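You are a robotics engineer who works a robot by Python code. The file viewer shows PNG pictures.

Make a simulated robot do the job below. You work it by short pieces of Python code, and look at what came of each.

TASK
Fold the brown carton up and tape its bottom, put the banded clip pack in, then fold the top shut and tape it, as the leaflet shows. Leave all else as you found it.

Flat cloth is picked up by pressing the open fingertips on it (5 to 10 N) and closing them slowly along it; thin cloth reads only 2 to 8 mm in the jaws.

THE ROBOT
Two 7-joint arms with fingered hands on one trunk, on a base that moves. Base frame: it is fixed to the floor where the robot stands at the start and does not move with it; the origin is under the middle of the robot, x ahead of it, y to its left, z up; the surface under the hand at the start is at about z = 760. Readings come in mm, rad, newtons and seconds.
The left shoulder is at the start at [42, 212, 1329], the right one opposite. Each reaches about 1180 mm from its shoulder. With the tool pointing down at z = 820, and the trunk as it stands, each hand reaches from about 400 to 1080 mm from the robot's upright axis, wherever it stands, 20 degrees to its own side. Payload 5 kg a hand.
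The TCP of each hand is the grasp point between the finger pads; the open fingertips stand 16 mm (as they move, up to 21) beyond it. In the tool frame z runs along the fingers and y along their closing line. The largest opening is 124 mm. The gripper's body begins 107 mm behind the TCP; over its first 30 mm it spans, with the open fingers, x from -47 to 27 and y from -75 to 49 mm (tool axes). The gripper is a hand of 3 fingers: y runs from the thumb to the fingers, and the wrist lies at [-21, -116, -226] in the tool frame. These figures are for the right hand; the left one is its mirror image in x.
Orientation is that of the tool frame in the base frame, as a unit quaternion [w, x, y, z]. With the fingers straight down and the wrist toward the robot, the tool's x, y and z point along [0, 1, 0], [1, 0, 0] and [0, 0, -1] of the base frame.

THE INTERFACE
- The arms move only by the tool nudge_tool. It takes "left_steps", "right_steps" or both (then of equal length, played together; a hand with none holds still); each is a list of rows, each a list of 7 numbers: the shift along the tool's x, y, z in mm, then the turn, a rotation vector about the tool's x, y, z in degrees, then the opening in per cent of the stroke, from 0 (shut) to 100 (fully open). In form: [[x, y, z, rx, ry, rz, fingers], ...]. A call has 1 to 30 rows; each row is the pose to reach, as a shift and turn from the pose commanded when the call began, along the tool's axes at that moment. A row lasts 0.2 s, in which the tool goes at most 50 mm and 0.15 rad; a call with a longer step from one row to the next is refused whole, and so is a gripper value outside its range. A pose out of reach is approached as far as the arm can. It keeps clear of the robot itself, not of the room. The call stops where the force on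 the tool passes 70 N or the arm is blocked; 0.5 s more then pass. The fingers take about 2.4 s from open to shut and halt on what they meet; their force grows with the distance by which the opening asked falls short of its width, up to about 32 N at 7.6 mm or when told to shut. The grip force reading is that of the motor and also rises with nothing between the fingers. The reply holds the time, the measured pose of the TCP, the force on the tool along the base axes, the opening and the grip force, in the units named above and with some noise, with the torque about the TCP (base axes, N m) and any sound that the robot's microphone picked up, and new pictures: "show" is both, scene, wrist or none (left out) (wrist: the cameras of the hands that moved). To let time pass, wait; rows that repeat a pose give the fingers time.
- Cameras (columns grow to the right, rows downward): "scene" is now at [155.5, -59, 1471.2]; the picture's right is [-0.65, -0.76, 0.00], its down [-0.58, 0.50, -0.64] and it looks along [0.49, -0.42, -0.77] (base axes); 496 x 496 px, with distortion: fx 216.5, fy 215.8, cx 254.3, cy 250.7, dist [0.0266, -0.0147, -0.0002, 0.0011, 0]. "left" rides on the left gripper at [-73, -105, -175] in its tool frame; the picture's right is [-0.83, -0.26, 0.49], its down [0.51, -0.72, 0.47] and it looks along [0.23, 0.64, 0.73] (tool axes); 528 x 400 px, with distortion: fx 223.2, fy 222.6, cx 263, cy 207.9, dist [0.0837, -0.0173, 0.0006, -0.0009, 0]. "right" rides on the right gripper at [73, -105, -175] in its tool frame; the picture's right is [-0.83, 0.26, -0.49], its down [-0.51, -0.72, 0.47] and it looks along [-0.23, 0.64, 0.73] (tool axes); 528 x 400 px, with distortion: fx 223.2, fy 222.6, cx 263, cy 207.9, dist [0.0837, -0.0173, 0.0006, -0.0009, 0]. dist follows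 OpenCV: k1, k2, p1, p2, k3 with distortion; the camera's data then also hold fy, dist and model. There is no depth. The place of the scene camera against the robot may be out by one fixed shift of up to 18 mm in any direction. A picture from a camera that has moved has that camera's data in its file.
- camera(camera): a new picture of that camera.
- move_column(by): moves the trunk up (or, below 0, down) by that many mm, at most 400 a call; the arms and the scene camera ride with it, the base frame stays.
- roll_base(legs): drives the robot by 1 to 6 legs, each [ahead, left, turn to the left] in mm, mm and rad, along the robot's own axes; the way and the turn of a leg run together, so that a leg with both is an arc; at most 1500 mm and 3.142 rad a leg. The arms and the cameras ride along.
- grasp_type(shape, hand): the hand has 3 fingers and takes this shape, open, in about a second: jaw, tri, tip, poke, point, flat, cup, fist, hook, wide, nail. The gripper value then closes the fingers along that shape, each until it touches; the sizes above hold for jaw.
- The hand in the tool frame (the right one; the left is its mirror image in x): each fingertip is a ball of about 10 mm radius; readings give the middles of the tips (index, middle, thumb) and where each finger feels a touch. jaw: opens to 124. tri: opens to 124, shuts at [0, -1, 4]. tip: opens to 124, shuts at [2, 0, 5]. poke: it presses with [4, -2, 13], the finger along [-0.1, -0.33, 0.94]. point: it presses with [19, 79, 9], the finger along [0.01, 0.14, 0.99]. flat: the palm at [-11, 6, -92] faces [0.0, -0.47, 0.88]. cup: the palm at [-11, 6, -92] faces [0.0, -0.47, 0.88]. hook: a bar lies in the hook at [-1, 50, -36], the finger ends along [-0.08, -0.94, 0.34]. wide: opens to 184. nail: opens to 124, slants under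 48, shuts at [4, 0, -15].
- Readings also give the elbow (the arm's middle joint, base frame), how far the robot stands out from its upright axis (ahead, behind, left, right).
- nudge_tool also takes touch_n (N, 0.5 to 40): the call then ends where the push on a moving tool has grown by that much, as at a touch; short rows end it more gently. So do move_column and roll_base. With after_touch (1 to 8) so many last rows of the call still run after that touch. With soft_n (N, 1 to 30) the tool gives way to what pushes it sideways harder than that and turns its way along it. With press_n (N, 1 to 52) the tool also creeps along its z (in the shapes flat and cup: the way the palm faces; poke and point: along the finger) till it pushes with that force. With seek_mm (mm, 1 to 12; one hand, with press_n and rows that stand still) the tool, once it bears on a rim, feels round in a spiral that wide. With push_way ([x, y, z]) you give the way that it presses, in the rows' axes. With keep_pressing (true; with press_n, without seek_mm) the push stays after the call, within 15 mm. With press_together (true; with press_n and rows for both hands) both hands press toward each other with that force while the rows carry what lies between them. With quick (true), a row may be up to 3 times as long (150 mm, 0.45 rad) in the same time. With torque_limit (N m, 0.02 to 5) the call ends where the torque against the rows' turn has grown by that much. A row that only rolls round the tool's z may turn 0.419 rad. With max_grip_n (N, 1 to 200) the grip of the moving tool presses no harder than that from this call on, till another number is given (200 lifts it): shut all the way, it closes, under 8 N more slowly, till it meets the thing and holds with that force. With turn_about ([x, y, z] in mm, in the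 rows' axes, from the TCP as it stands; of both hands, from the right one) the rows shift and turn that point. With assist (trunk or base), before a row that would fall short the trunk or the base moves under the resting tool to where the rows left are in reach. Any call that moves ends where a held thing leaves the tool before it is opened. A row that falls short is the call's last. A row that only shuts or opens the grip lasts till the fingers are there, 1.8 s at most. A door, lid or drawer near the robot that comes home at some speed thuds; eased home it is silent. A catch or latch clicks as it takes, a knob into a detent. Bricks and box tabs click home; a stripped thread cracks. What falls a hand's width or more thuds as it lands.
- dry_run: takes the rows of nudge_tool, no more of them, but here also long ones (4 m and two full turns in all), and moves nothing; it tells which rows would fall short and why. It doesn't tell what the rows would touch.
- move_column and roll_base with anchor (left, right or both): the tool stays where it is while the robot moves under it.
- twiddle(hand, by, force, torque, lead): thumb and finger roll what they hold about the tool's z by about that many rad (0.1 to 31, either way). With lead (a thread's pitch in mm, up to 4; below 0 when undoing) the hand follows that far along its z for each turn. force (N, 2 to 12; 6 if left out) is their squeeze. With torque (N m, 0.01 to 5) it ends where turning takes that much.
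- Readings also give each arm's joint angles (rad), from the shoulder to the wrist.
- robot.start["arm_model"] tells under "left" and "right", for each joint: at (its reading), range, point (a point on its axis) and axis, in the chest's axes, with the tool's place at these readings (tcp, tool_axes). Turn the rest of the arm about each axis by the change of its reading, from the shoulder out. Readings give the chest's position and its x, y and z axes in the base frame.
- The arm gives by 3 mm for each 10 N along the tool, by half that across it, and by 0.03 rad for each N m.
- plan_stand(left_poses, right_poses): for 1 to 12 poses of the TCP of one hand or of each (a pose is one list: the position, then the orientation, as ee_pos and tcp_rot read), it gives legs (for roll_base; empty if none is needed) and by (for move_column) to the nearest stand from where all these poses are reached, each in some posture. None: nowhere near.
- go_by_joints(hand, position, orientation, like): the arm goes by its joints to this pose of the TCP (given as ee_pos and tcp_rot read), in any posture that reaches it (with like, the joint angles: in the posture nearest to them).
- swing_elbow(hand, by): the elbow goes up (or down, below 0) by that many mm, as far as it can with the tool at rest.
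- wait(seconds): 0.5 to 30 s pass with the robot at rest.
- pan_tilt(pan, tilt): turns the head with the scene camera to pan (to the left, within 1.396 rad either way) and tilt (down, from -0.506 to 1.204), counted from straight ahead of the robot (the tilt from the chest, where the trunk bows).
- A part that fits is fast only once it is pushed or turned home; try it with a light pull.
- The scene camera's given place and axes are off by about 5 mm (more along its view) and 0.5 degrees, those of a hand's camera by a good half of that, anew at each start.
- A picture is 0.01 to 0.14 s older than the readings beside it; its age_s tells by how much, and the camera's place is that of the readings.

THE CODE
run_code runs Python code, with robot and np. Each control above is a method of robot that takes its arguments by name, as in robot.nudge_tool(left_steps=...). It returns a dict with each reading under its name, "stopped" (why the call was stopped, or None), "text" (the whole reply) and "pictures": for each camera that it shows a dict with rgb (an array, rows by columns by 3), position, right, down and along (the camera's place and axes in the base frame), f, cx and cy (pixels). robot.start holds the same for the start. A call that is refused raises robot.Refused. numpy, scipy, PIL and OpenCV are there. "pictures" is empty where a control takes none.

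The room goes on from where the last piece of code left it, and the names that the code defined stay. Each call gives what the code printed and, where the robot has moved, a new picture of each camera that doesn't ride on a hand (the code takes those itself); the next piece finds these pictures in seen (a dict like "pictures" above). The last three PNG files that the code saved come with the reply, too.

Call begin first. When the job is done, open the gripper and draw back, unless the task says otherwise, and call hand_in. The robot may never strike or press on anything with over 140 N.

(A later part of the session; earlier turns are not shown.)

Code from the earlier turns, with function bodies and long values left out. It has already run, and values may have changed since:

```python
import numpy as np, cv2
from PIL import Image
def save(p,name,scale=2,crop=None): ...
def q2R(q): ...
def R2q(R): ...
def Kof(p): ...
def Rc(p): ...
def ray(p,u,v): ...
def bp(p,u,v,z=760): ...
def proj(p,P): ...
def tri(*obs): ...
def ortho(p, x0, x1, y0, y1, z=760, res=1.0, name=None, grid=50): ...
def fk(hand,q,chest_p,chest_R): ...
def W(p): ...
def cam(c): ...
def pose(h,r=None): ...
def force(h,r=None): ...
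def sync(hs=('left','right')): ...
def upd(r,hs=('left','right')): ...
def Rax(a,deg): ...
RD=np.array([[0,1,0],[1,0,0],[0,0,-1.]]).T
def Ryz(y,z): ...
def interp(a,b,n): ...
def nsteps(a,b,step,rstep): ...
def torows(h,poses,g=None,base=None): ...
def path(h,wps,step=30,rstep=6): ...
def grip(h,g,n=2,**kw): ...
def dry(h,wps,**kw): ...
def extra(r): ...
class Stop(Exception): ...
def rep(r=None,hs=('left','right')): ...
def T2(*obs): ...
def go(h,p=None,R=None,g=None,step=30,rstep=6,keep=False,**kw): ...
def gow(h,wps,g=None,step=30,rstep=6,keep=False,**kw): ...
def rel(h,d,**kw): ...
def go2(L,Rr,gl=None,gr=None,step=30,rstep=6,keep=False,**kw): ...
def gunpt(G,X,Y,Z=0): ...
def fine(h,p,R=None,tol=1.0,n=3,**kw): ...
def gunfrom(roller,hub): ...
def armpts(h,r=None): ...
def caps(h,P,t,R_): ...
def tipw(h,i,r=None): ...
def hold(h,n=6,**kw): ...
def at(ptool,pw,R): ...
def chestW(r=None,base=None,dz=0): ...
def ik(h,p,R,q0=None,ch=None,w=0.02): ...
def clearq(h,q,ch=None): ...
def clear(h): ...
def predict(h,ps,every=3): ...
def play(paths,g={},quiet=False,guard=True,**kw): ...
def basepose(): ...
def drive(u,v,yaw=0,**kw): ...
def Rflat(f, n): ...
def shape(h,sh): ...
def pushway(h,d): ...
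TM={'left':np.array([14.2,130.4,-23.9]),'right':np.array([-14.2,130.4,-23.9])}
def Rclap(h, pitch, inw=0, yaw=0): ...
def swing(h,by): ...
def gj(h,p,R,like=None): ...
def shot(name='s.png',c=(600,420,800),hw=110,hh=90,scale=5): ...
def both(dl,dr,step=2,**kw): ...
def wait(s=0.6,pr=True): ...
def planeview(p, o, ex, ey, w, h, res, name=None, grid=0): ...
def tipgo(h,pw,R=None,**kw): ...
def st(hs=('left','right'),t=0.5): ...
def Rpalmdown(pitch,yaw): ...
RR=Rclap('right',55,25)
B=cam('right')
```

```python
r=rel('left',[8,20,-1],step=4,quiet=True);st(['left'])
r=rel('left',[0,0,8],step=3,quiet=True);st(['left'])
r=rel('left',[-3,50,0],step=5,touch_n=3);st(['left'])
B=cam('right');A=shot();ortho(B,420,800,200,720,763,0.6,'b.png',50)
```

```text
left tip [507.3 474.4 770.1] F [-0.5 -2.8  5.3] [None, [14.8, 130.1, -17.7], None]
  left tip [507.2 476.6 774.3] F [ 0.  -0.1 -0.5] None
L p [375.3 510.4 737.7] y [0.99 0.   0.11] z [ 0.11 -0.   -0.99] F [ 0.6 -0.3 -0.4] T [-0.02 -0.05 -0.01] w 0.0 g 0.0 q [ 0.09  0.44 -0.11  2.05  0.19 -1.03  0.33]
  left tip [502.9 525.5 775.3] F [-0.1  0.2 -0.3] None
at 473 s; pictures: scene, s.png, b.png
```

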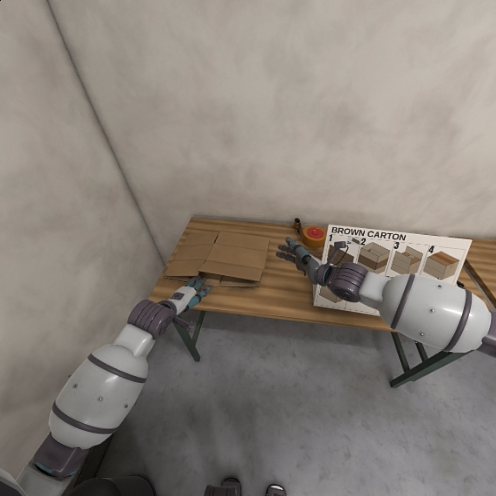

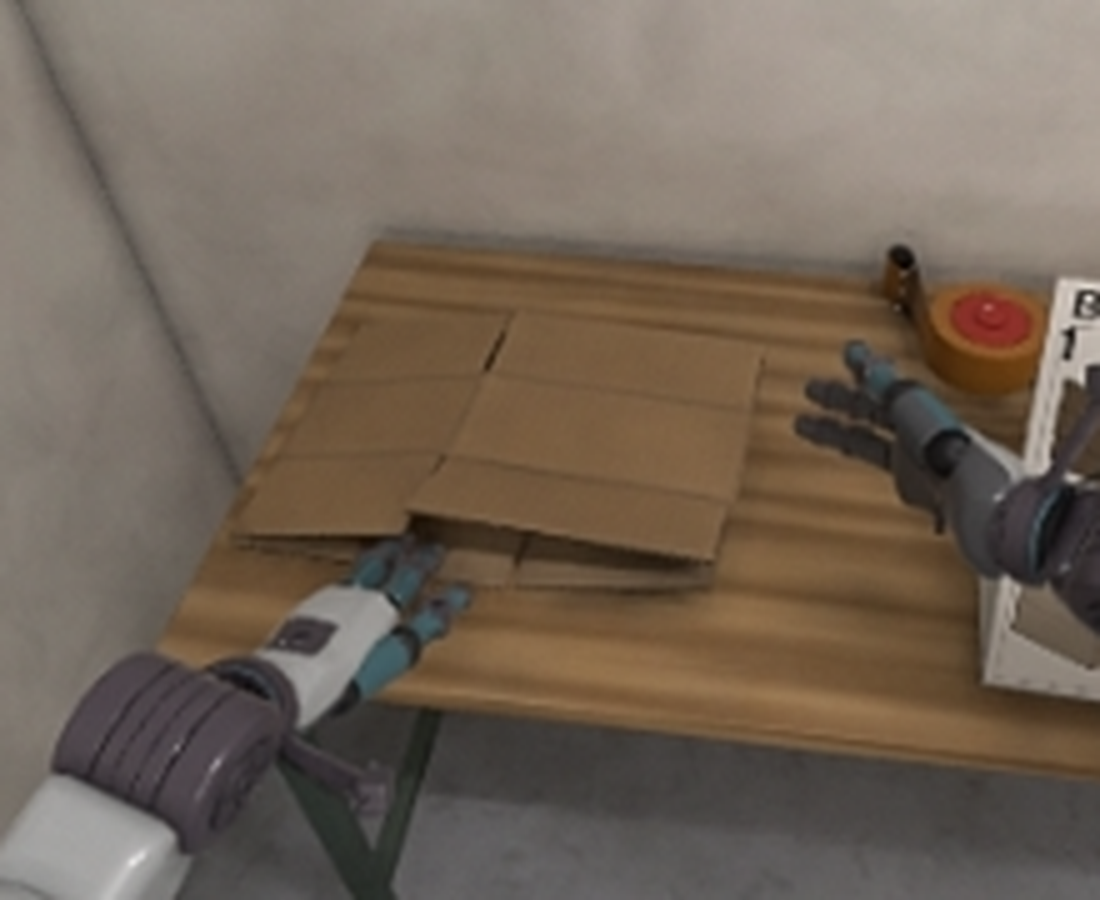

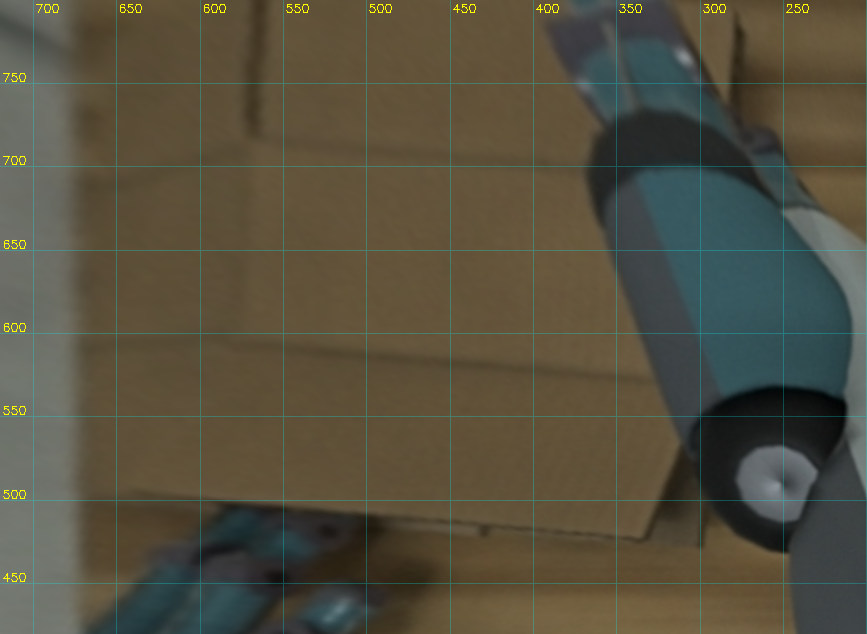

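```python
r=tipgo('left',[513,525,774],Rpalmdown(18,0),step=3,quiet=True);st(['left'])
r=hold('left',8,press_n=16,push_way=pushway('left',[0,0,-1]),keep_pressing=True)
ps=np.radians(-5);eu=np.array([np.cos(ps),np.sin(ps),0]);ev=np.array([-np.sin(ps),np.cos(ps),0]);ez=np.array([0,0,1.])
Bn=np.array([478,430,763.])+105*eu
ff=RR@np.array([0,0.882,0.471]);nn=RR@np.array([0,-0.471,0.882])
def wdir(t): t=np.radians(t);return -np.cos(t)*ev+np.sin(t)*ez
def mdir(t): t=np.radians(t);return -np.sin(t)*ev-np.cos(t)*ez
def tipC(t):
    a=Bn+166*wdir(t)+25*ff-8*nn;b=Bn+148*wdir(t)+9*mdir(t)+18*eu
    s=np.clip((t-55)/20,0,1);return a*(1-s)+b*s
print(tipC(15),tipC(30),tipC(60),tipC(90))
r=tipgo('right',tipC(14)-20*ev,RR,step=15)
r=tipgo('right',tipC(14)+15*ev,RR,step=3,touch_n=2.5);st()
A=shot()
```

```text
left tip [514.8 525.1 773.4] F [ 0.5 -0.4 -0.5] None
L p [392.5 511.3 714.3] y [ 0.97 -0.    0.22] z [ 0.22  0.   -0.97] F [-2.2  0.7 14.8] T [ 0.1  -1.76  0.07] w 0.0 g 0.0 q [ 0.06  0.41 -0.11  1.97  0.12 -0.83  0.32]
  >> left_touch: [[-16.1, 117.7, -23.1], [14.6, 131.7, -21.4], -]
[589.953 264.43  791.031] [591.398 280.95  831.067] [595.871 340.559 890.538] [599.748 410.314 911.   ]
R p [492.3 274.4 874. ] y [ 0.82 -0.05 -0.58] z [ 0.04  1.   -0.03] F [ 0.   1.  -0.1] T [ 0.03 -0.01  0.  ] w 0.0 g 0.0 q [ 1.03  0.76 -1.35  1.74  0.6  -0.13  2.4 ]
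  >> left_touch: [[-16.3, 116.4, -22.1], [15.1, 130.0, -17.6], -]
   clearance right {'leaf': 48, 'wall': 415, 'lwall': 763, 'table': 76, 'elbow': array([ 130., -287., 1063.])}
R p [495.1 295.8 873.1] y [ 0.82 -0.07 -0.57] z [ 0.06  1.   -0.03] F [ 0.1 -0.5 -0.2] T [-0.05 -0.01 -0.07] w 118.9 g 0.0 q [ 0.99  0.72 -1.29  1.74  0.57 -0.19  2.39]
  >> left_touch: [[-16.2, 115.5, -21.7], [14.9, 129.7, -17.5], -] | right_touch: [[12.9, 129.3, -28.7], -, -] | stopped in row 10 (right hand): the force on the tool changed by as much as was asked; the commanded pose now lies on the row's line, as far along as the tool got
  left tip [516.6 526.2 770.1] F [ 4.2  1.5 16.9] [None, [15.4, 129.3, -17.8], None]
  right tip [592.3 263.5 786.9] F [-0.  -0.3 -0.4] [[11.8, 129.9, -29.6], None, None]
at 483 s; pictures: scene, s.png
```

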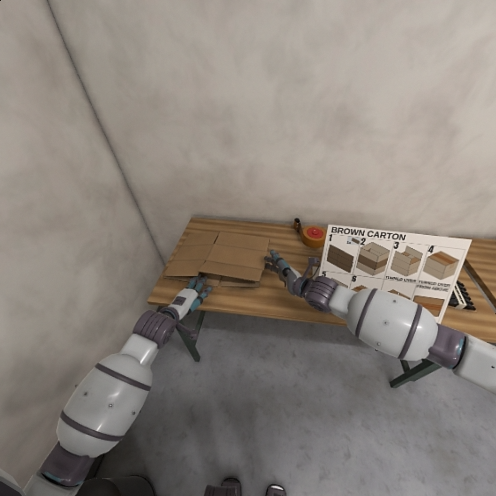

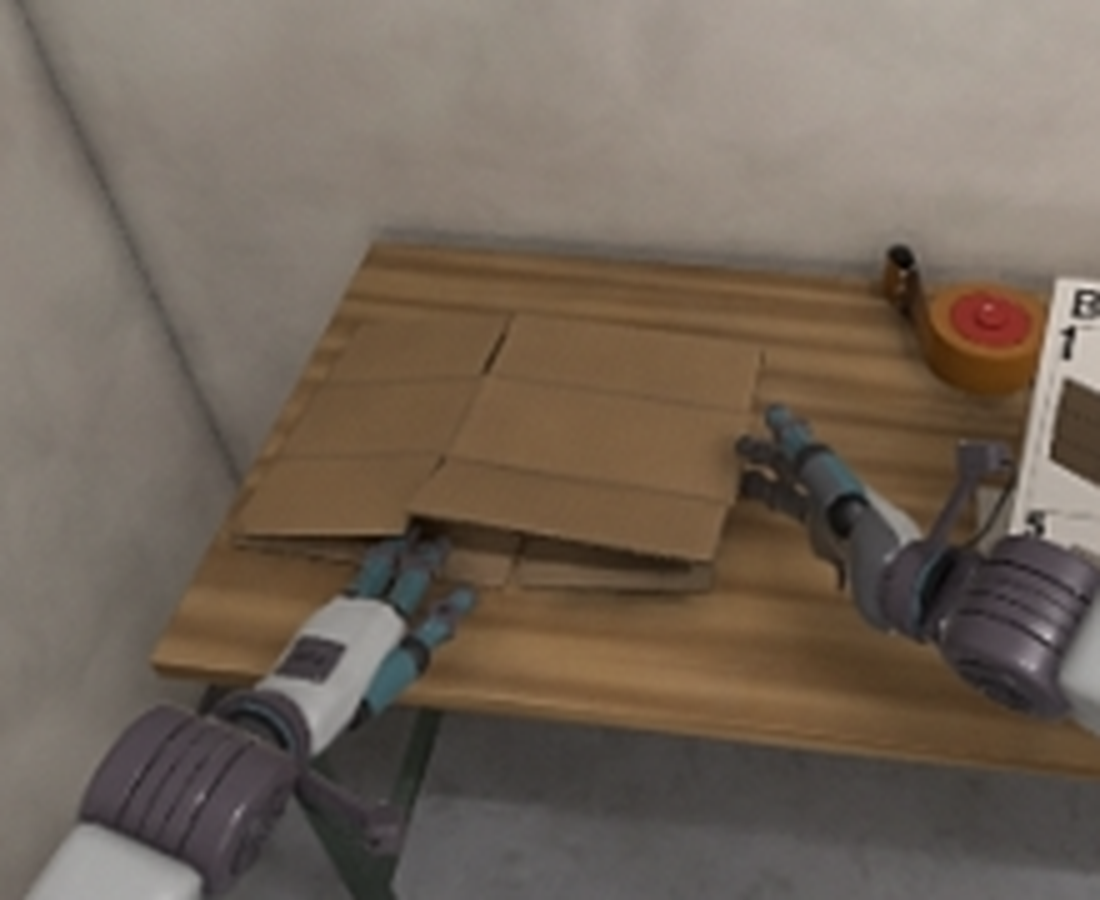

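```python
r=rel('right',[0,-3,11],step=3,quiet=True)
r=rel('right',[0,20,0],step=2,touch_n=3);st()
print(r['right_fingertips'])
p0=tipw('right',1);d=p0-Bn;print('r,theta',np.hypot(d@ev,d[2]),np.degrees(np.arctan2(d[2],-d@ev)),d@eu)
r0=np.hypot(d@ev,d[2]);t0=np.degrees(np.arctan2(d[2],-d@ev));s0=d@eu
def arc(t): return Bn+np.interp(t,[t0,t0+10,60],[r0,r0-6,150])*wdir(t)+s0*eu
def arcgo(t1,t2,dt=2,**kw):
    ts=np.linspace(t1,t2,int(abs(t2-t1)/dt)+1)[1:]
    return play({'right':[(at(TM['right'],arc(t),RR),RR) for t in ts]},quiet=True,**kw)
arcgo(t0,35);st();arcgo(35,55);st();A=shot()
```

```text
R p [493.6 305.1 886.3] y [ 0.82 -0.06 -0.57] z [ 0.05  1.   -0.04] F [-0.9 -1.3  0.4] T [-0.09 -0.04 -0.14] w 118.9 g 0.1 q [ 0.99  0.71 -1.27  1.76  0.58 -0.22  2.38]
  >> left_touch: [-, [14.6, 128.8, -17.7], -] | right_touch: [[11.8, 127.8, -26.7], [-9.1, 110.7, -33.9], -] | stopped in row 9 (right hand): the force on the tool changed by as much as was asked; the commanded pose now lies on the row's line, as far along as the tool got
  left tip [516.6 526.3 770.3] F [ 3.9  1.3 16.8] [None, [15.1, 129.1, -18.2], None]
  right tip [591.2 274.1 800.3] F [ 2.5 -3.4  0.8] [[11.9, 126.2, -23.6], [-9.2, 105.5, -29.2], None]
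[[17.3, 116.7, -29.2], [-16.1, 131.2, -24.4], [50.5, 68.9, -58.3]]
r,theta 150.19580993987816 14.396018157936991 21.318810028605785
  left tip [516.3 528.1 770.6] F [ 1.6  2.5 15.8] [None, [15.5, 129.5, -18.4], None]
  right tip [594.5 297.  845.7] F [ 0.5 -3.9 -0.5] [[11.7, 128.1, -28.3], [-8.8, 127.8, -21.6], None]
  left tip [515.5 527.5 769.7] F [ 0.   0.9 15.3] [None, [14.8, 129.2, -17.9], None]
  right tip [595.1 336.1 885.9] F [ 0.6 -1.6 -1. ] [[13.9, 121.2, -22.6], [-11.1, 125.6, -13.5], None]
at 493 s; pictures: scene, s.png
```

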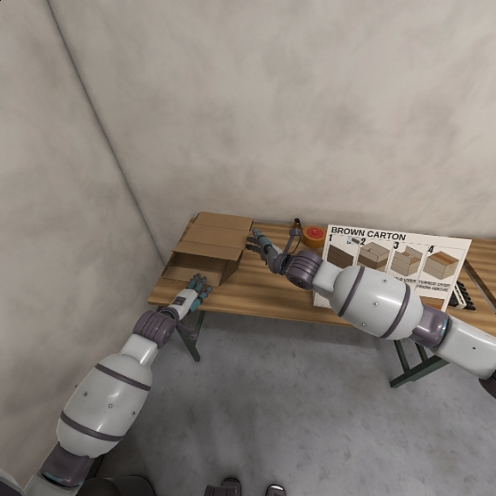

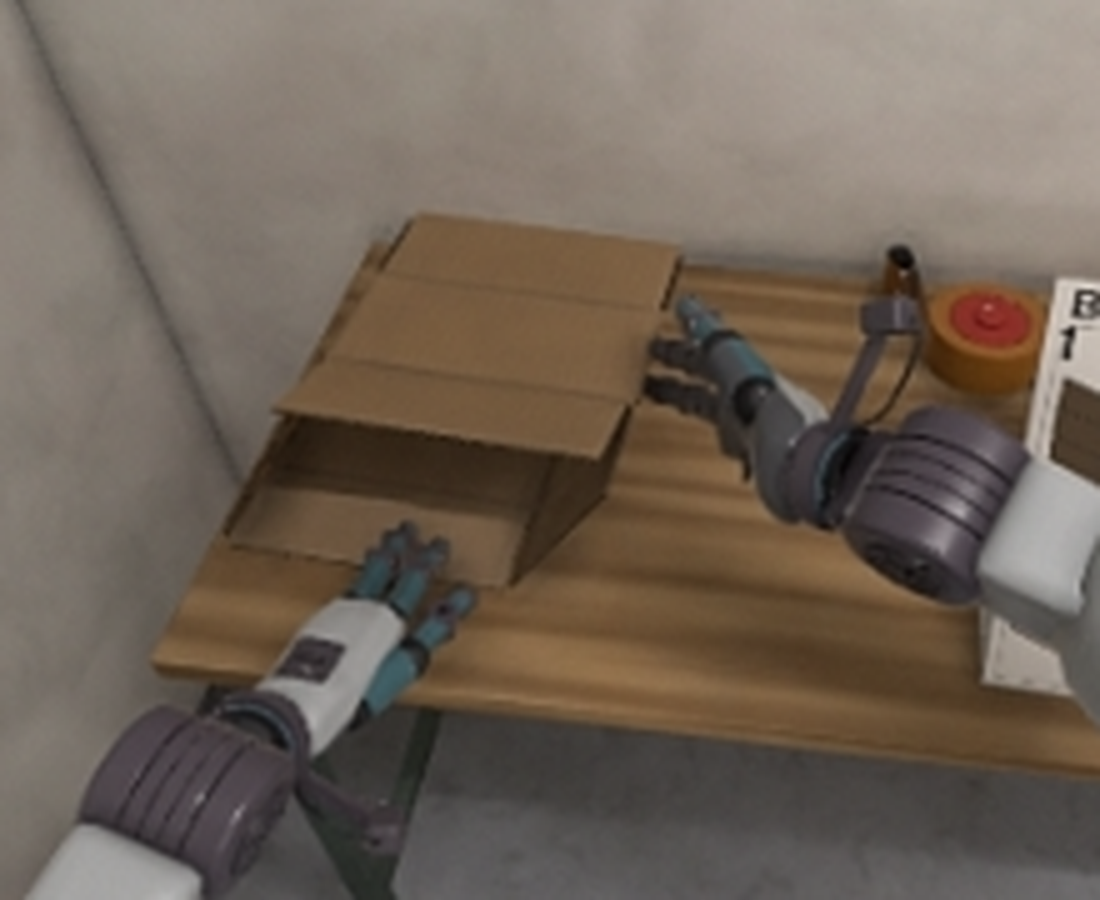

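```python
def arc(t): return Bn+np.interp(t,[55,90],[150,138])*wdir(t)+s0*eu
arcgo(55,87,3);st();A=shot('a.png',c=(600,500,820))
arcgo(87,126,3);st();A=shot('b.png',c=(600,500,820))
arcgo(126,60,3);st();A=shot(c=(600,500,820))
```

```text
left tip [515.7 527.6 769.8] F [ 0.9  2.2 15.5] [None, [15.0, 131.1, -17.8], None]
  right tip [601.1 410.8 902.5] F [ 0.9 -1.5 -0.4] [None, [-14.7, 131.0, -14.6], None]
  left tip [515.9 527.4 769.9] F [ 2.3  0.9 15.1] [None, [15.2, 128.7, -18.8], None]
  right tip [608.8 503.1 875.8] F [ 0.8 -1.2  0.6] [None, [-18.6, 134.1, -17.4], None]
  left tip [514.5 527.  769.8] F [ 0.5  0.4 16. ] [None, [14.7, 130.1, -18.4], None]
  right tip [596.6 346.2 889.6] F [0.9 0.1 0.9] None
at 505 s; pictures: scene, a.png, b.png, s.png
```

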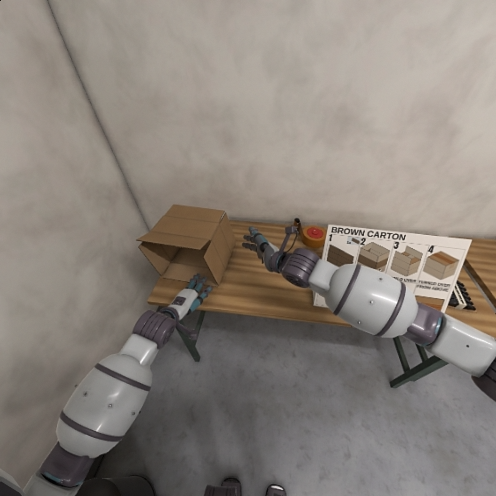

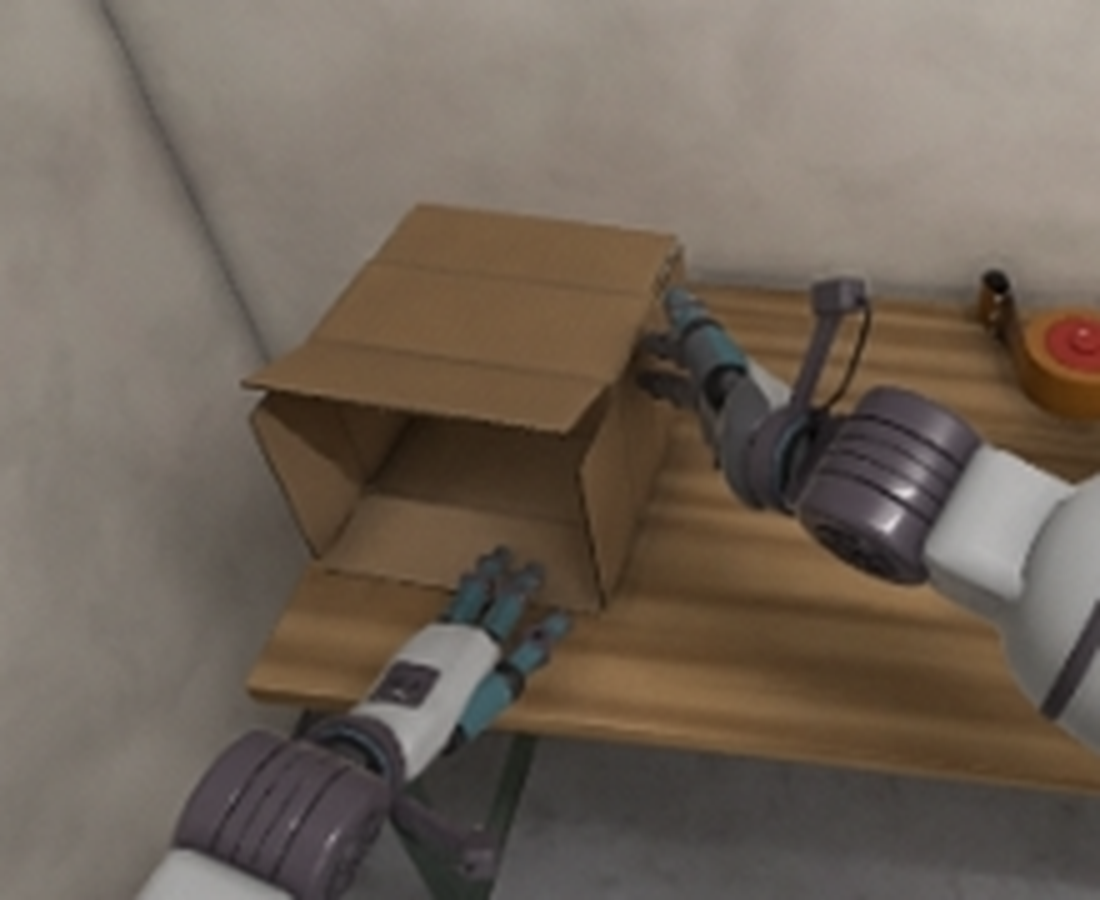

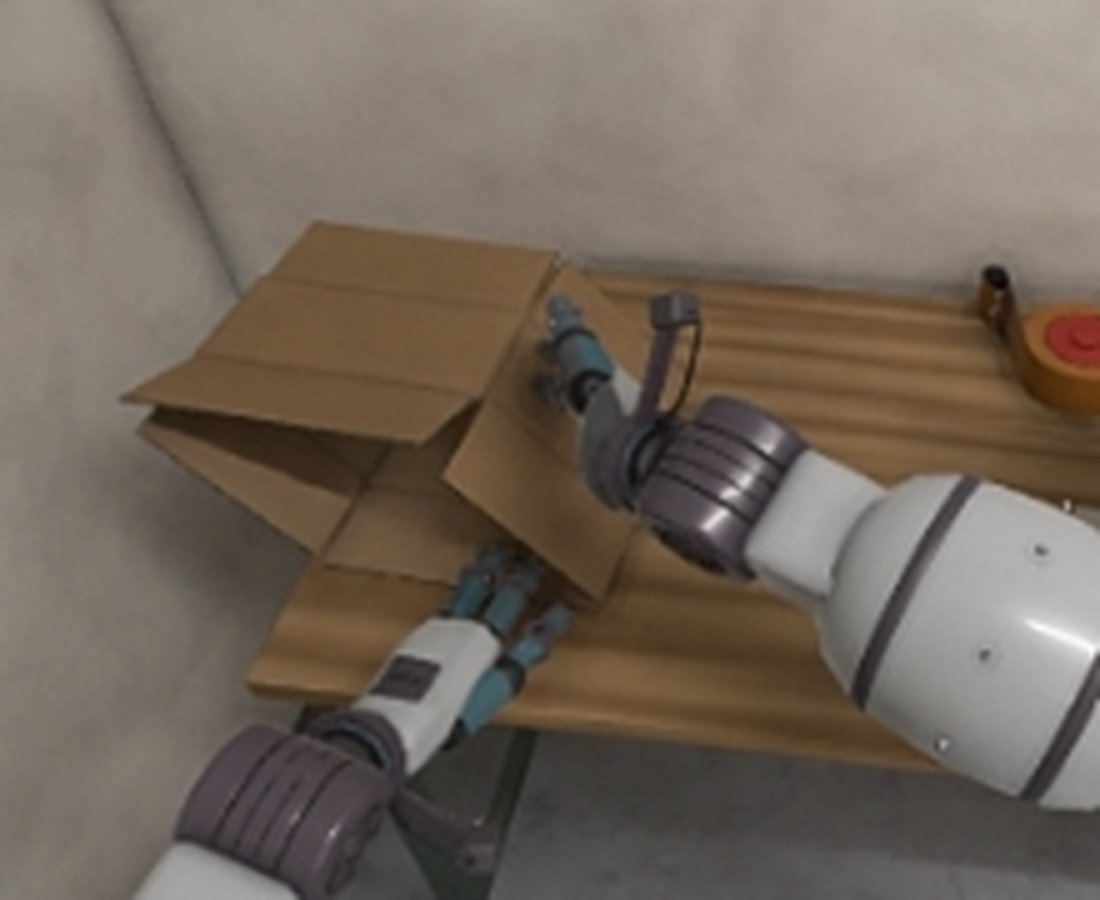

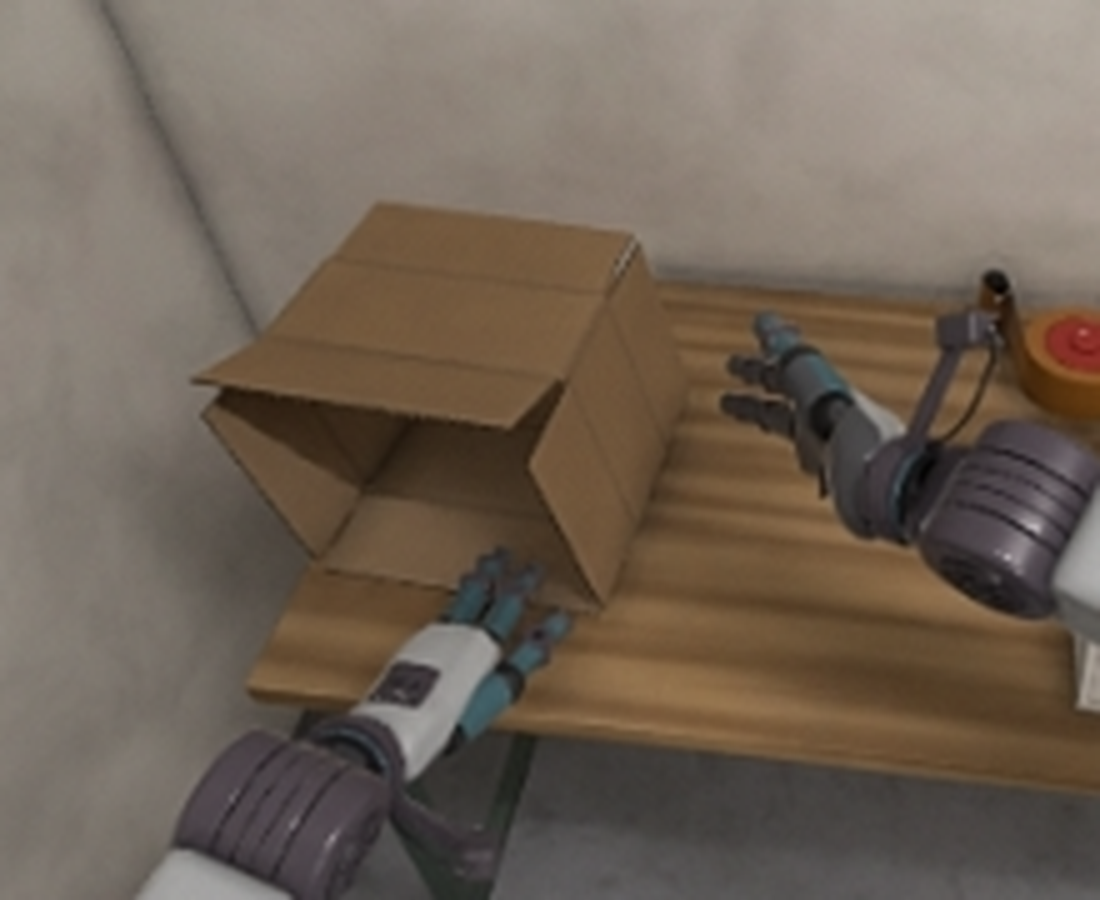

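```python
B=cam('right');C_=cam('left')
N0=np.array([481,430,760.])
ims=[planeview(p,N0+320*ev+200*ez,-ev,-ez,380,220,0.6,None,20) for p in (A,B,C_)]
Image.fromarray(np.vstack(ims)).save('a.png');save(B,'b.png')
```

```text
at 505 s; pictures: a.png, b.png
```

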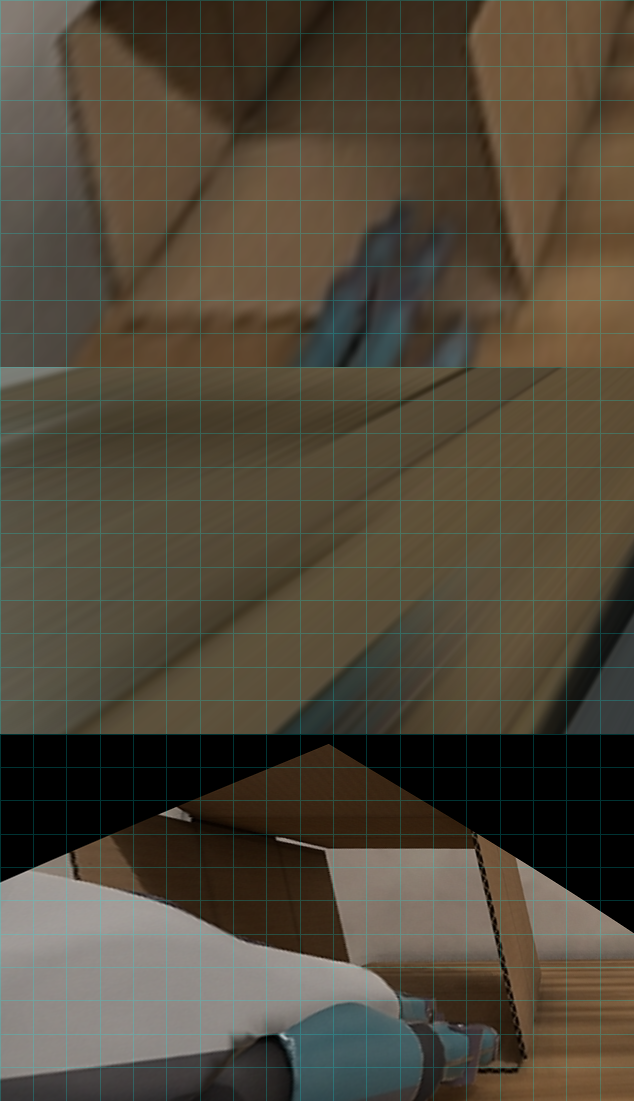

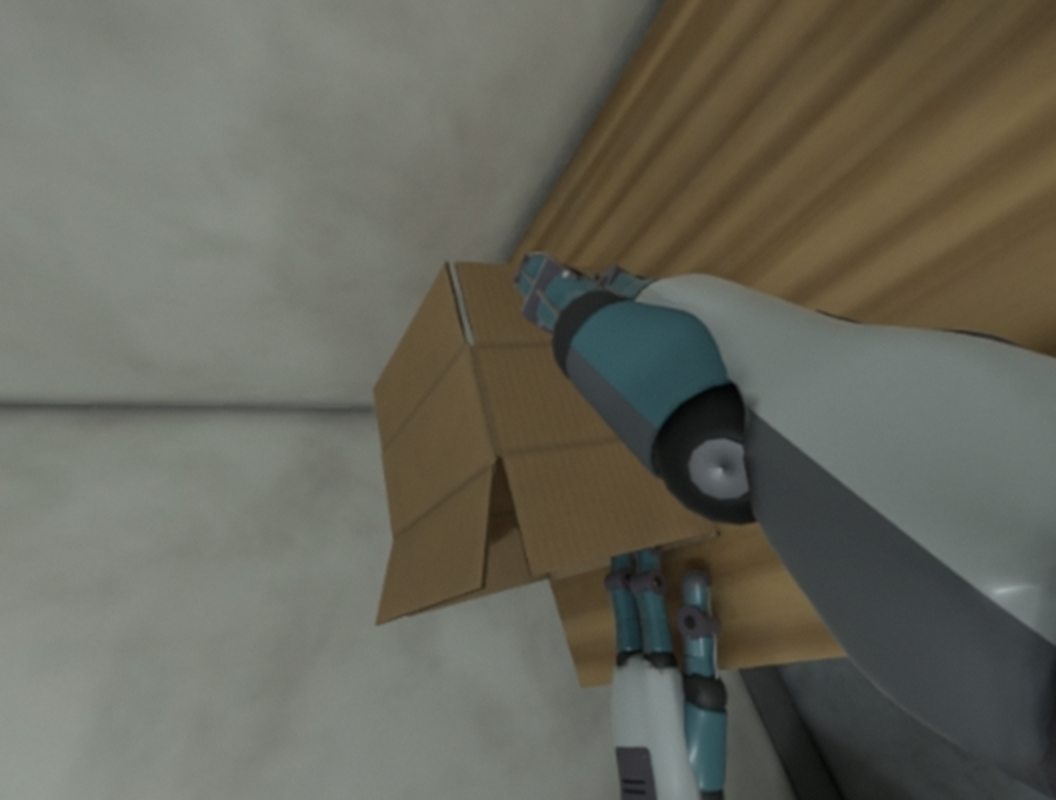

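```python
r=tipgo('right',[540,230,1000],Rclap('right',55,15))
shape('right','point')
sync(['left'])
r=rel('left',[0,-130,0],step=6,press_n=14,push_way=pushway('left',[0,0,-1]),keep_pressing=True)
C_=cam('left');save(C_,'b.png');A=shot(c=(600,420,820));print(tipw('left',1))
```

```text
R p [ 450.   282.7 1080.3] y [ 0.8  -0.22 -0.56] z [ 0.18  0.98 -0.13] F [-0.   0.1 -0.5] T [0.02 0.   0.03] w 119.0 g 0.1 q [ 1.02  0.82 -1.04  2.23  0.51 -0.78  2.59]
  >> left_touch: [-, [14.8, 129.5, -18.0], -]
L p [392.4 384.1 716.2] y [0.97 0.02 0.23] z [ 0.23  0.   -0.97] F [-1.3  5.2 13.3] T [ 0.01 -1.66  0.71] w 119.0 g 0.0 q [ 0.09  0.19 -0.24  2.   -0.15 -0.92  0.38]
  >> left_touch: [-, [15.0, 130.1, -16.7], -]
[514.653 402.117 769.88 ]
at 512 s; pictures: scene, b.png, s.png
```

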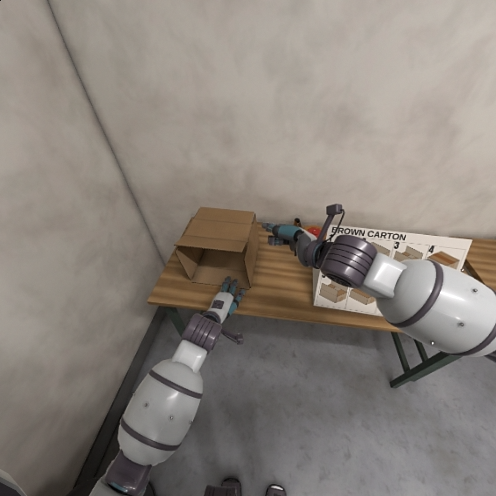

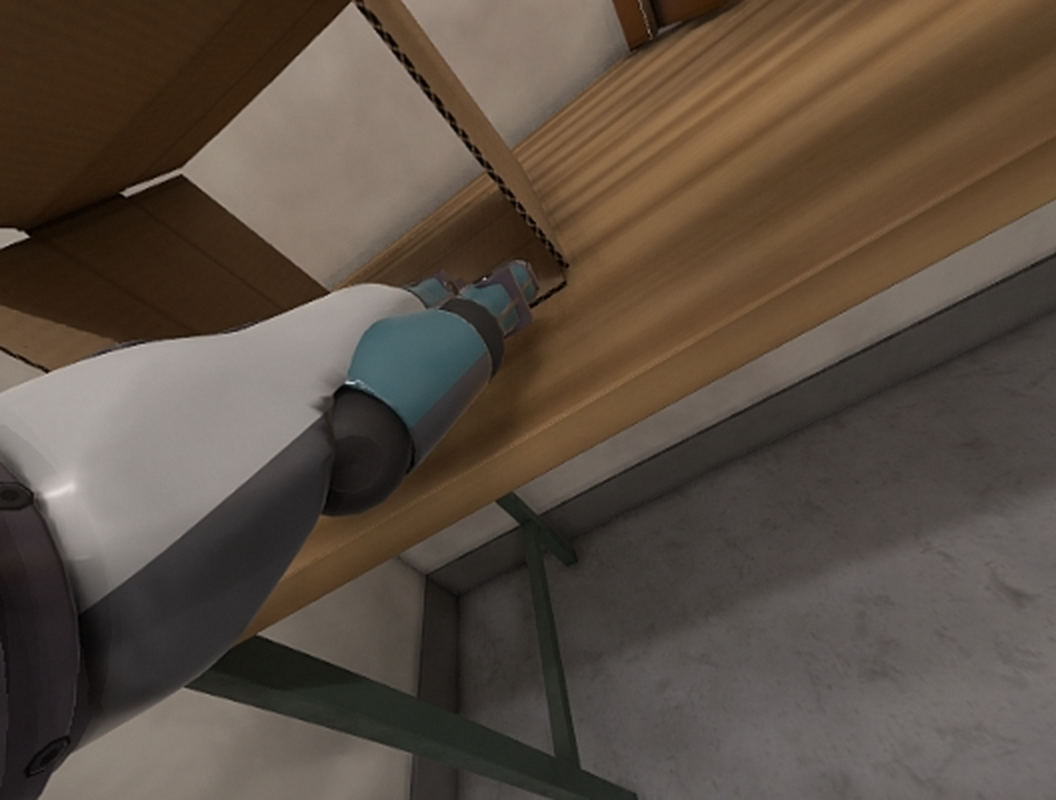

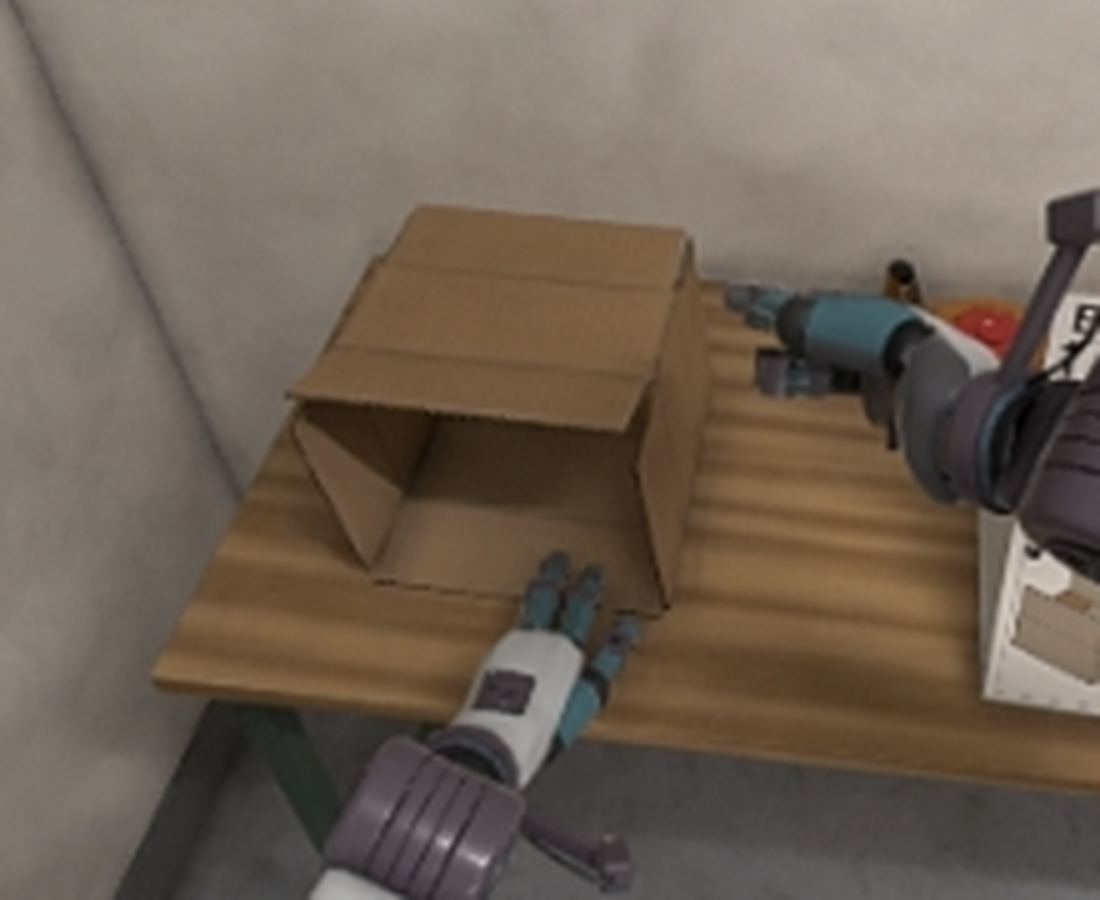

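```python
Bnear=bp(C_,566/2,283/2,762);print(Bnear)
def sp(A,px,py,c=(600,420,820),hw=110,hh=90,scale=5):
    x,y=proj(A,c)[0].astype(int);return x-hw+(px+0.5)/scale-0.5,y-hh+(py+0.5)/scale-0.5
a1=bp(A,*sp(A,664,613),762);a2=bp(A,*sp(A,375,582),762);print(a1,a2,np.degrees(np.arctan2(-(a2-a1)[0],(a2-a1)[1])))
print(bp(A,*sp(A,333,346),924),bp(A,*sp(A,382,263),924),bp(A,*sp(A,652,380),924),bp(A,*sp(A,676,287),924))
ps=np.arctan2(-(a2-a1)[0],(a2-a1)[1]);eu=np.array([np.cos(ps),np.sin(ps),0]);ev=np.array([-np.sin(ps),np.cos(ps),0])
An=Bnear+233*ev+115*eu
TP={'right':np.array([19,80.,-1]),'left':np.array([-19,80.,-1])}
Rp=Rax('z',60)@RD
def Dpos(t,r=148,off=9): return An+r*wdir(t)-off*mdir(t)
print(Dpos(102),Dpos(66))
q,e,ea=ik('right',at(TP['right'],Dpos(102,off=25),Rp),Rp);print(q,e,clearq('right',q))
```

```text
[475.73  313.741 762.   ]
[494.125 314.991 762.   ] [496.983 551.685 762.   ] -0.6918054222814523
[599.676 583.967 924.   ] [706.005 579.204 924.   ] [590.442 334.2   924.   ] [702.986 330.165 924.   ]
[594.013 584.907 904.895] [592.907 493.364 900.865]
[ 1.485  0.072 -1.443  1.22   1.104 -0.887  0.129] 0.05497944351513508 {'leaf': 185, 'wall': 311, 'lwall': 421, 'table': 216, 'elbow': array([ 319.,   23., 1158.])}
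at 512 s; pictures: none, as the robot has not moved
```

```python
An=Bnear+233*ev+130*eu
def pgo(h,pw,R,**kw): return go(h,at(TP[h],pw,R),R,**kw)
r=pgo('right',[600,400,1040],Rp)
r=pgo('right',Dpos(102,off=30)+[0,0,90],Rp)
r=pgo('right',Dpos(102,off=30),Rp,step=10,touch_n=3);print(r['right_fingertips'])
def darc(t1,t2,dt=2):
    ts=np.linspace(t1,t2,int(abs(t2-t1)/dt)+1)
    return play({'right':[(at(TP['right'],Dpos(t),Rp),Rp) for t in ts]})
def tilt():
    C_=cam('left');return planeview(C_,Bnear+np.array([3,0,-2])+120*ev+180*ez,-ev,-ez,220,200,0.5,None,20)
darc(108,72);i1=tilt()
darc(72,108,3);i2=tilt()
Image.fromarray(np.hstack([i1,i2])).save('a.png')
```

```text
R p [ 576.2  318.9 1040.6] y [ 0.5   0.87 -0.  ] z [-0. -0. -1.] F [-0.2 -0.7  0.3] T [ 0.01 -0.02 -0.04] w 0.0 g 0.0 q [ 1.84  0.48 -1.68  1.58  1.49 -0.81  0.1 ]
  >> left_touch: [-, [15.1, 129.0, -17.6], -]
R p [585.5 526.6 988. ] y [ 0.5   0.87 -0.  ] z [-0. -0. -1.] F [-0.6 -0.2 -0.5] T [0.01 0.01 0.  ] w 0.0 g 0.0 q [ 1.77  0.07 -1.7   1.23  1.41 -0.78  0.2 ]
  >> left_touch: [-, [15.2, 128.6, -17.8], -]
R p [584.4 526.7 914.5] y [ 0.5   0.86 -0.  ] z [-0.  0. -1.] F [0.8 0.6 1. ] T [ 0.03  0.02 -0.03] w 0.0 g 0.1 q [ 1.69  0.05 -1.73  1.17  1.37 -0.71  0.17]
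  >> left_touch: [-, [15.3, 129.2, -16.3], -] | right_touch: [-, -, [25.4, 10.4, -21.8]] | stopped in row 9 (right hand): the force on the tool changed by as much as was asked; the commanded pose now lies on the row's line, as far along as the tool got
[[18.9, 77.1, 0.4], [-13.3, -9.4, -69.3], [22.7, 37.4, -32.9]]
R p [588.  429.7 906.4] y [0.5  0.87 0.01] z [ 0.01  0.   -1.  ] F [0.  0.  1.6] T [0.07 0.01 0.05] w 0.0 g 0.0 q [ 1.69  0.24 -1.74  1.34  1.34 -0.68  0.15]
  >> left_touch: [-, [15.2, 130.5, -16.6], -] | right_touch: [[15.2, 71.3, 2.9], -, [20.8, 11.6, -20.3]]
R p [587.3 525.3 909.6] y [0.5  0.86 0.02] z [ 0.    0.02 -1.  ] F [ 0.9  4.3 18.1] T [ 0.29  0.26 -0.08] w 118.9 g 0.1 q [ 1.67  0.05 -1.72  1.16  1.36 -0.7   0.16]
  >> left_touch: [-, [15.3, 129.4, -16.7], -] | right_touch: [-, -, [20.7, 12.8, -23.8]]
at 531 s; pictures: scene, a.png
```

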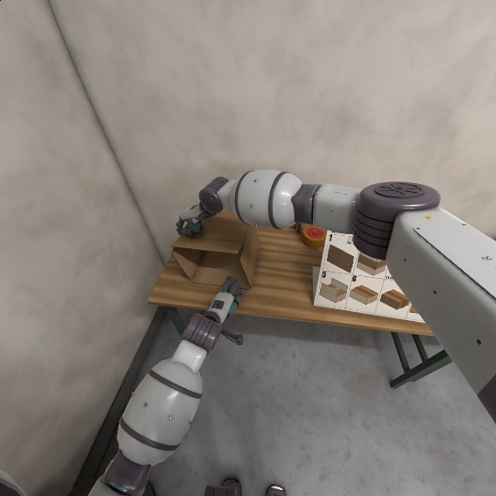

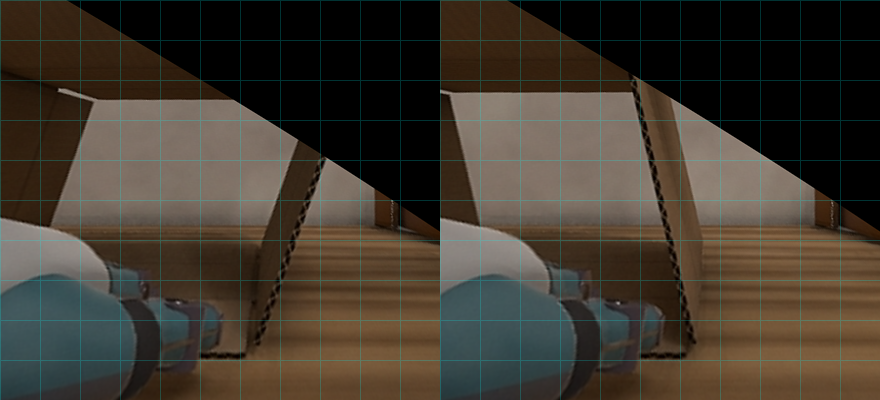

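```python
def darc(t1,t2,r1,r2,dt=2):
    n=int(abs(t2-t1)/dt)+1
    return play({'right':[(at(TP['right'],Dpos(t,r),Rp),Rp) for t,r in zip(np.linspace(t1,t2,n),np.linspace(r1,r2,n))]})
darc(108,102,158,159);darc(102,69,159,160);i1=tilt()
darc(69,100,161,162,3);i2=tilt()
Image.fromarray(np.hstack([i1,i2])).save('a.png')
```

```text
R p [588.1 509.6 918.4] y [0.5  0.86 0.01] z [ 0.01  0.01 -1.  ] F [1.5 0.2 5.1] T [ 0.15  0.04 -0.04] w 118.9 g 0.0 q [ 1.69  0.09 -1.73  1.21  1.35 -0.7   0.18]
  >> left_touch: [-, [15.1, 129.0, -17.3], -] | right_touch: [-, -, [16.9, 32.0, -18.5]]
R p [587.3 418.7 914.2] y [0.5  0.86 0.  ] z [ 0.01  0.   -1.  ] F [ 0.3 -0.2  0.2] T [ 0.02 -0.02  0.01] w 0.1 g 0.0 q [ 1.7   0.26 -1.74  1.37  1.35 -0.69  0.16]
  >> left_touch: [-, [15.0, 128.5, -16.8], -] | right_touch: [[15.2, 71.3, 4.3], -, -]
R p [588.  501.7 918.8] y [0.5  0.86 0.  ] z [ 0.  0. -1.] F [ 0.1 -0.1 -0.2] T [ 0.02  0.02 -0.01] w 0.1 g 0.2 q [ 1.69  0.1  -1.73  1.22  1.36 -0.71  0.18]
  >> left_touch: [-, [14.8, 130.0, -17.8], -]
at 539 s; pictures: scene, a.png
```

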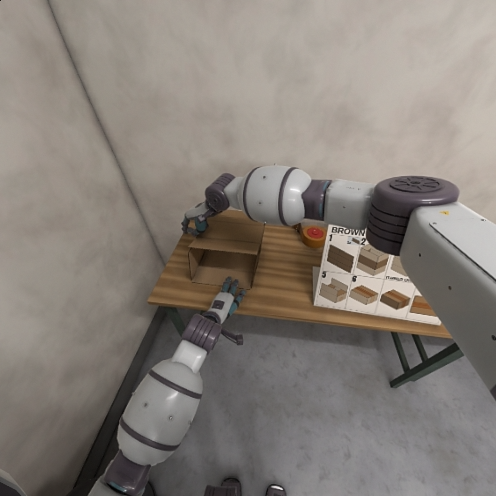

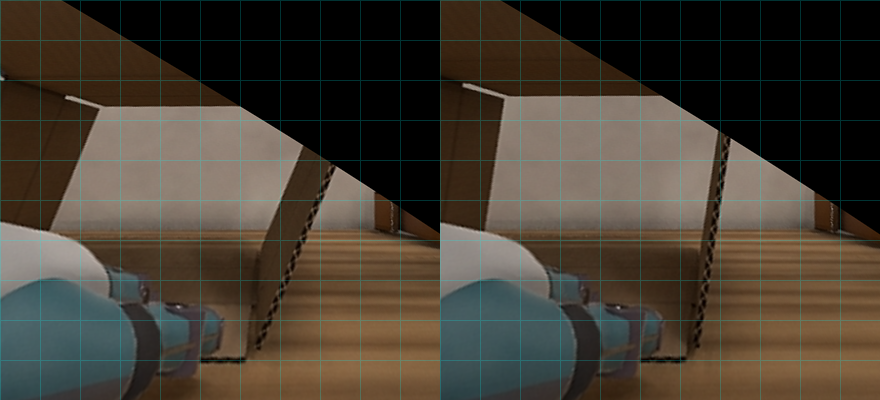

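```python
r=rel('right',[0,0,70],step=15,quiet=True)
shape('right','flat')
RR=Rclap('right',55,20)
r=tipgo('right',[600,240,1020],RR)
Bn=Bnear+125*eu;Bn[2]=763;s0=0
def arc(t): return Bn+135*wdir(t)+10*mdir(t)
r=tipgo('right',arc(70),RR,step=20)
arcgo(70,99,3);i1=tilt();arcgo(99,75,3);i2=tilt()
Image.fromarray(np.hstack([i1,i2])).save('a.png')
```

```text
R p [ 505.2  280.9 1105.8] y [ 0.81 -0.14 -0.57] z [ 0.11  0.99 -0.09] F [ 0.1 -0.8  0.5] T [ 0.   -0.02 -0.01] w 0.2 g 0.1 q [ 1.16  0.81 -1.08  2.08  0.76 -0.63  2.43]
  >> left_touch: [-, [15.2, 129.6, -17.6], -]
R p [506.8 301.2 970.8] y [ 0.81 -0.14 -0.57] z [ 0.12  0.99 -0.08] F [-0.2  0.3  0.3] T [-0.    0.01  0.01] w 0.2 g 0.0 q [ 0.98  0.72 -1.12  1.92  0.58 -0.47  2.4 ]
  >> left_touch: [-, [15.1, 129.3, -17.4], -]
at 553 s; pictures: scene, a.png
```

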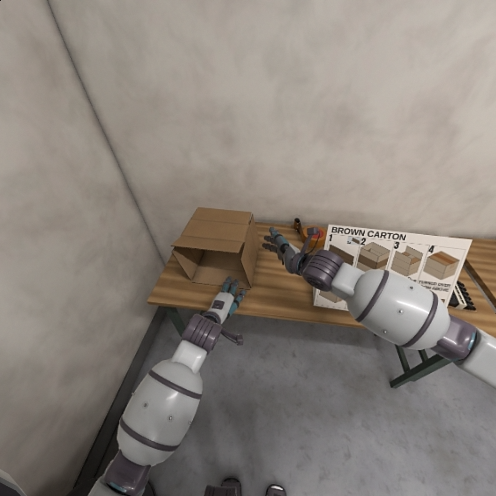

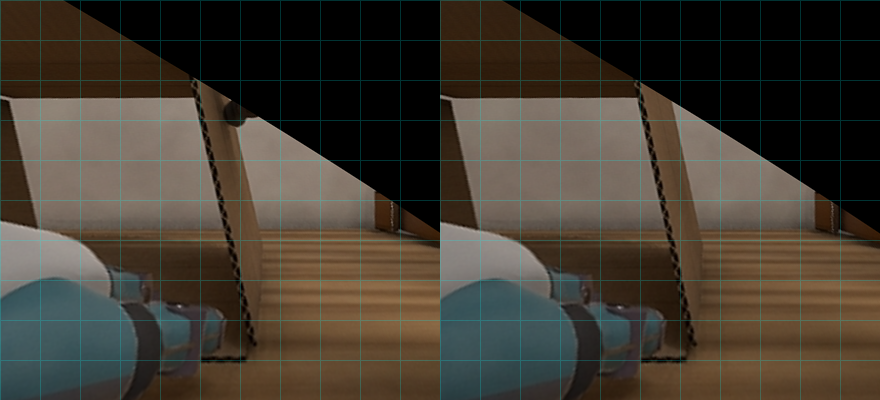

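```python
r=tipgo('right',[600,250,1000],RR)
Rt=Rpalmdown(28,50)
r=tipgo('right',[612,450,960],Rt)
r=tipgo('right',[612,450,915],Rt,step=4,touch_n=2);print(tipw('right',1))
r=rel('right',[0,-34,3],step=3);i1=tilt()
r=rel('right',[0,0,30],step=6);i2=tilt()
Image.fromarray(np.hstack([i1,i2])).save('a.png')
```

```text
R p [ 506.4  289.  1084.7] y [ 0.81 -0.14 -0.57] z [ 0.12  0.99 -0.08] F [-0.1 -0.8  1. ] T [-0.04 -0.01 -0.02] w 0.2 g 0.0 q [ 1.12  0.78 -1.07  2.05  0.71 -0.62  2.44]
  >> left_touch: [-, [14.8, 129.6, -16.9], -]
R p [516.3 362.3 934. ] y [ 0.64  0.77 -0.  ] z [ 0. -0. -1.] F [-0.6  0.8  0.1] T [ 0.03  0.02 -0.02] w 0.2 g 0.0 q [ 1.79  0.42 -1.83  1.71  1.05 -0.74  0.68]
  >> left_touch: [-, [14.7, 128.8, -17.5], -]
R p [516.7 360.5 915.8] y [0.64 0.77 0.01] z [ 0.01  0.01 -1.  ] F [-0.8  0.6  1.7] T [ 0.15 -0.15  0.03] w 0.2 g 0.1 q [ 1.76  0.42 -1.83  1.7   1.01 -0.72  0.68]
  >> left_touch: [-, [14.7, 130.1, -17.6], -] | right_touch: [-, [-15.4, 130.3, -15.7], -] | stopped in row 7 (right hand): the force on the tool changed by as much as was asked; the commanded pose now lies on the row's line, as far along as the tool got
[610.92  451.546 942.505]
R p [516.1 326.1 916.7] y [0.64 0.77 0.01] z [ 0.    0.01 -1.  ] F [ 0.2  0.3 -0.3] T [ 0.01 -0.01  0.01] w 0.2 g 0.0 q [ 1.76  0.49 -1.83  1.74  1.03 -0.71  0.65]
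  >> left_touch: [-, [15.0, 128.6, -17.8], -]
R p [517.6 327.4 948.5] y [ 0.65  0.76 -0.  ] z [-0. -0. -1.] F [-0.5  0.6  1.1] T [-0.01 -0.    0.02] w 0.2 g 0.1 q [ 1.8   0.5  -1.82  1.76  1.09 -0.74  0.63]
  >> left_touch: [-, [15.3, 128.5, -18.4], -]
at 565 s; pictures: scene, a.png
```

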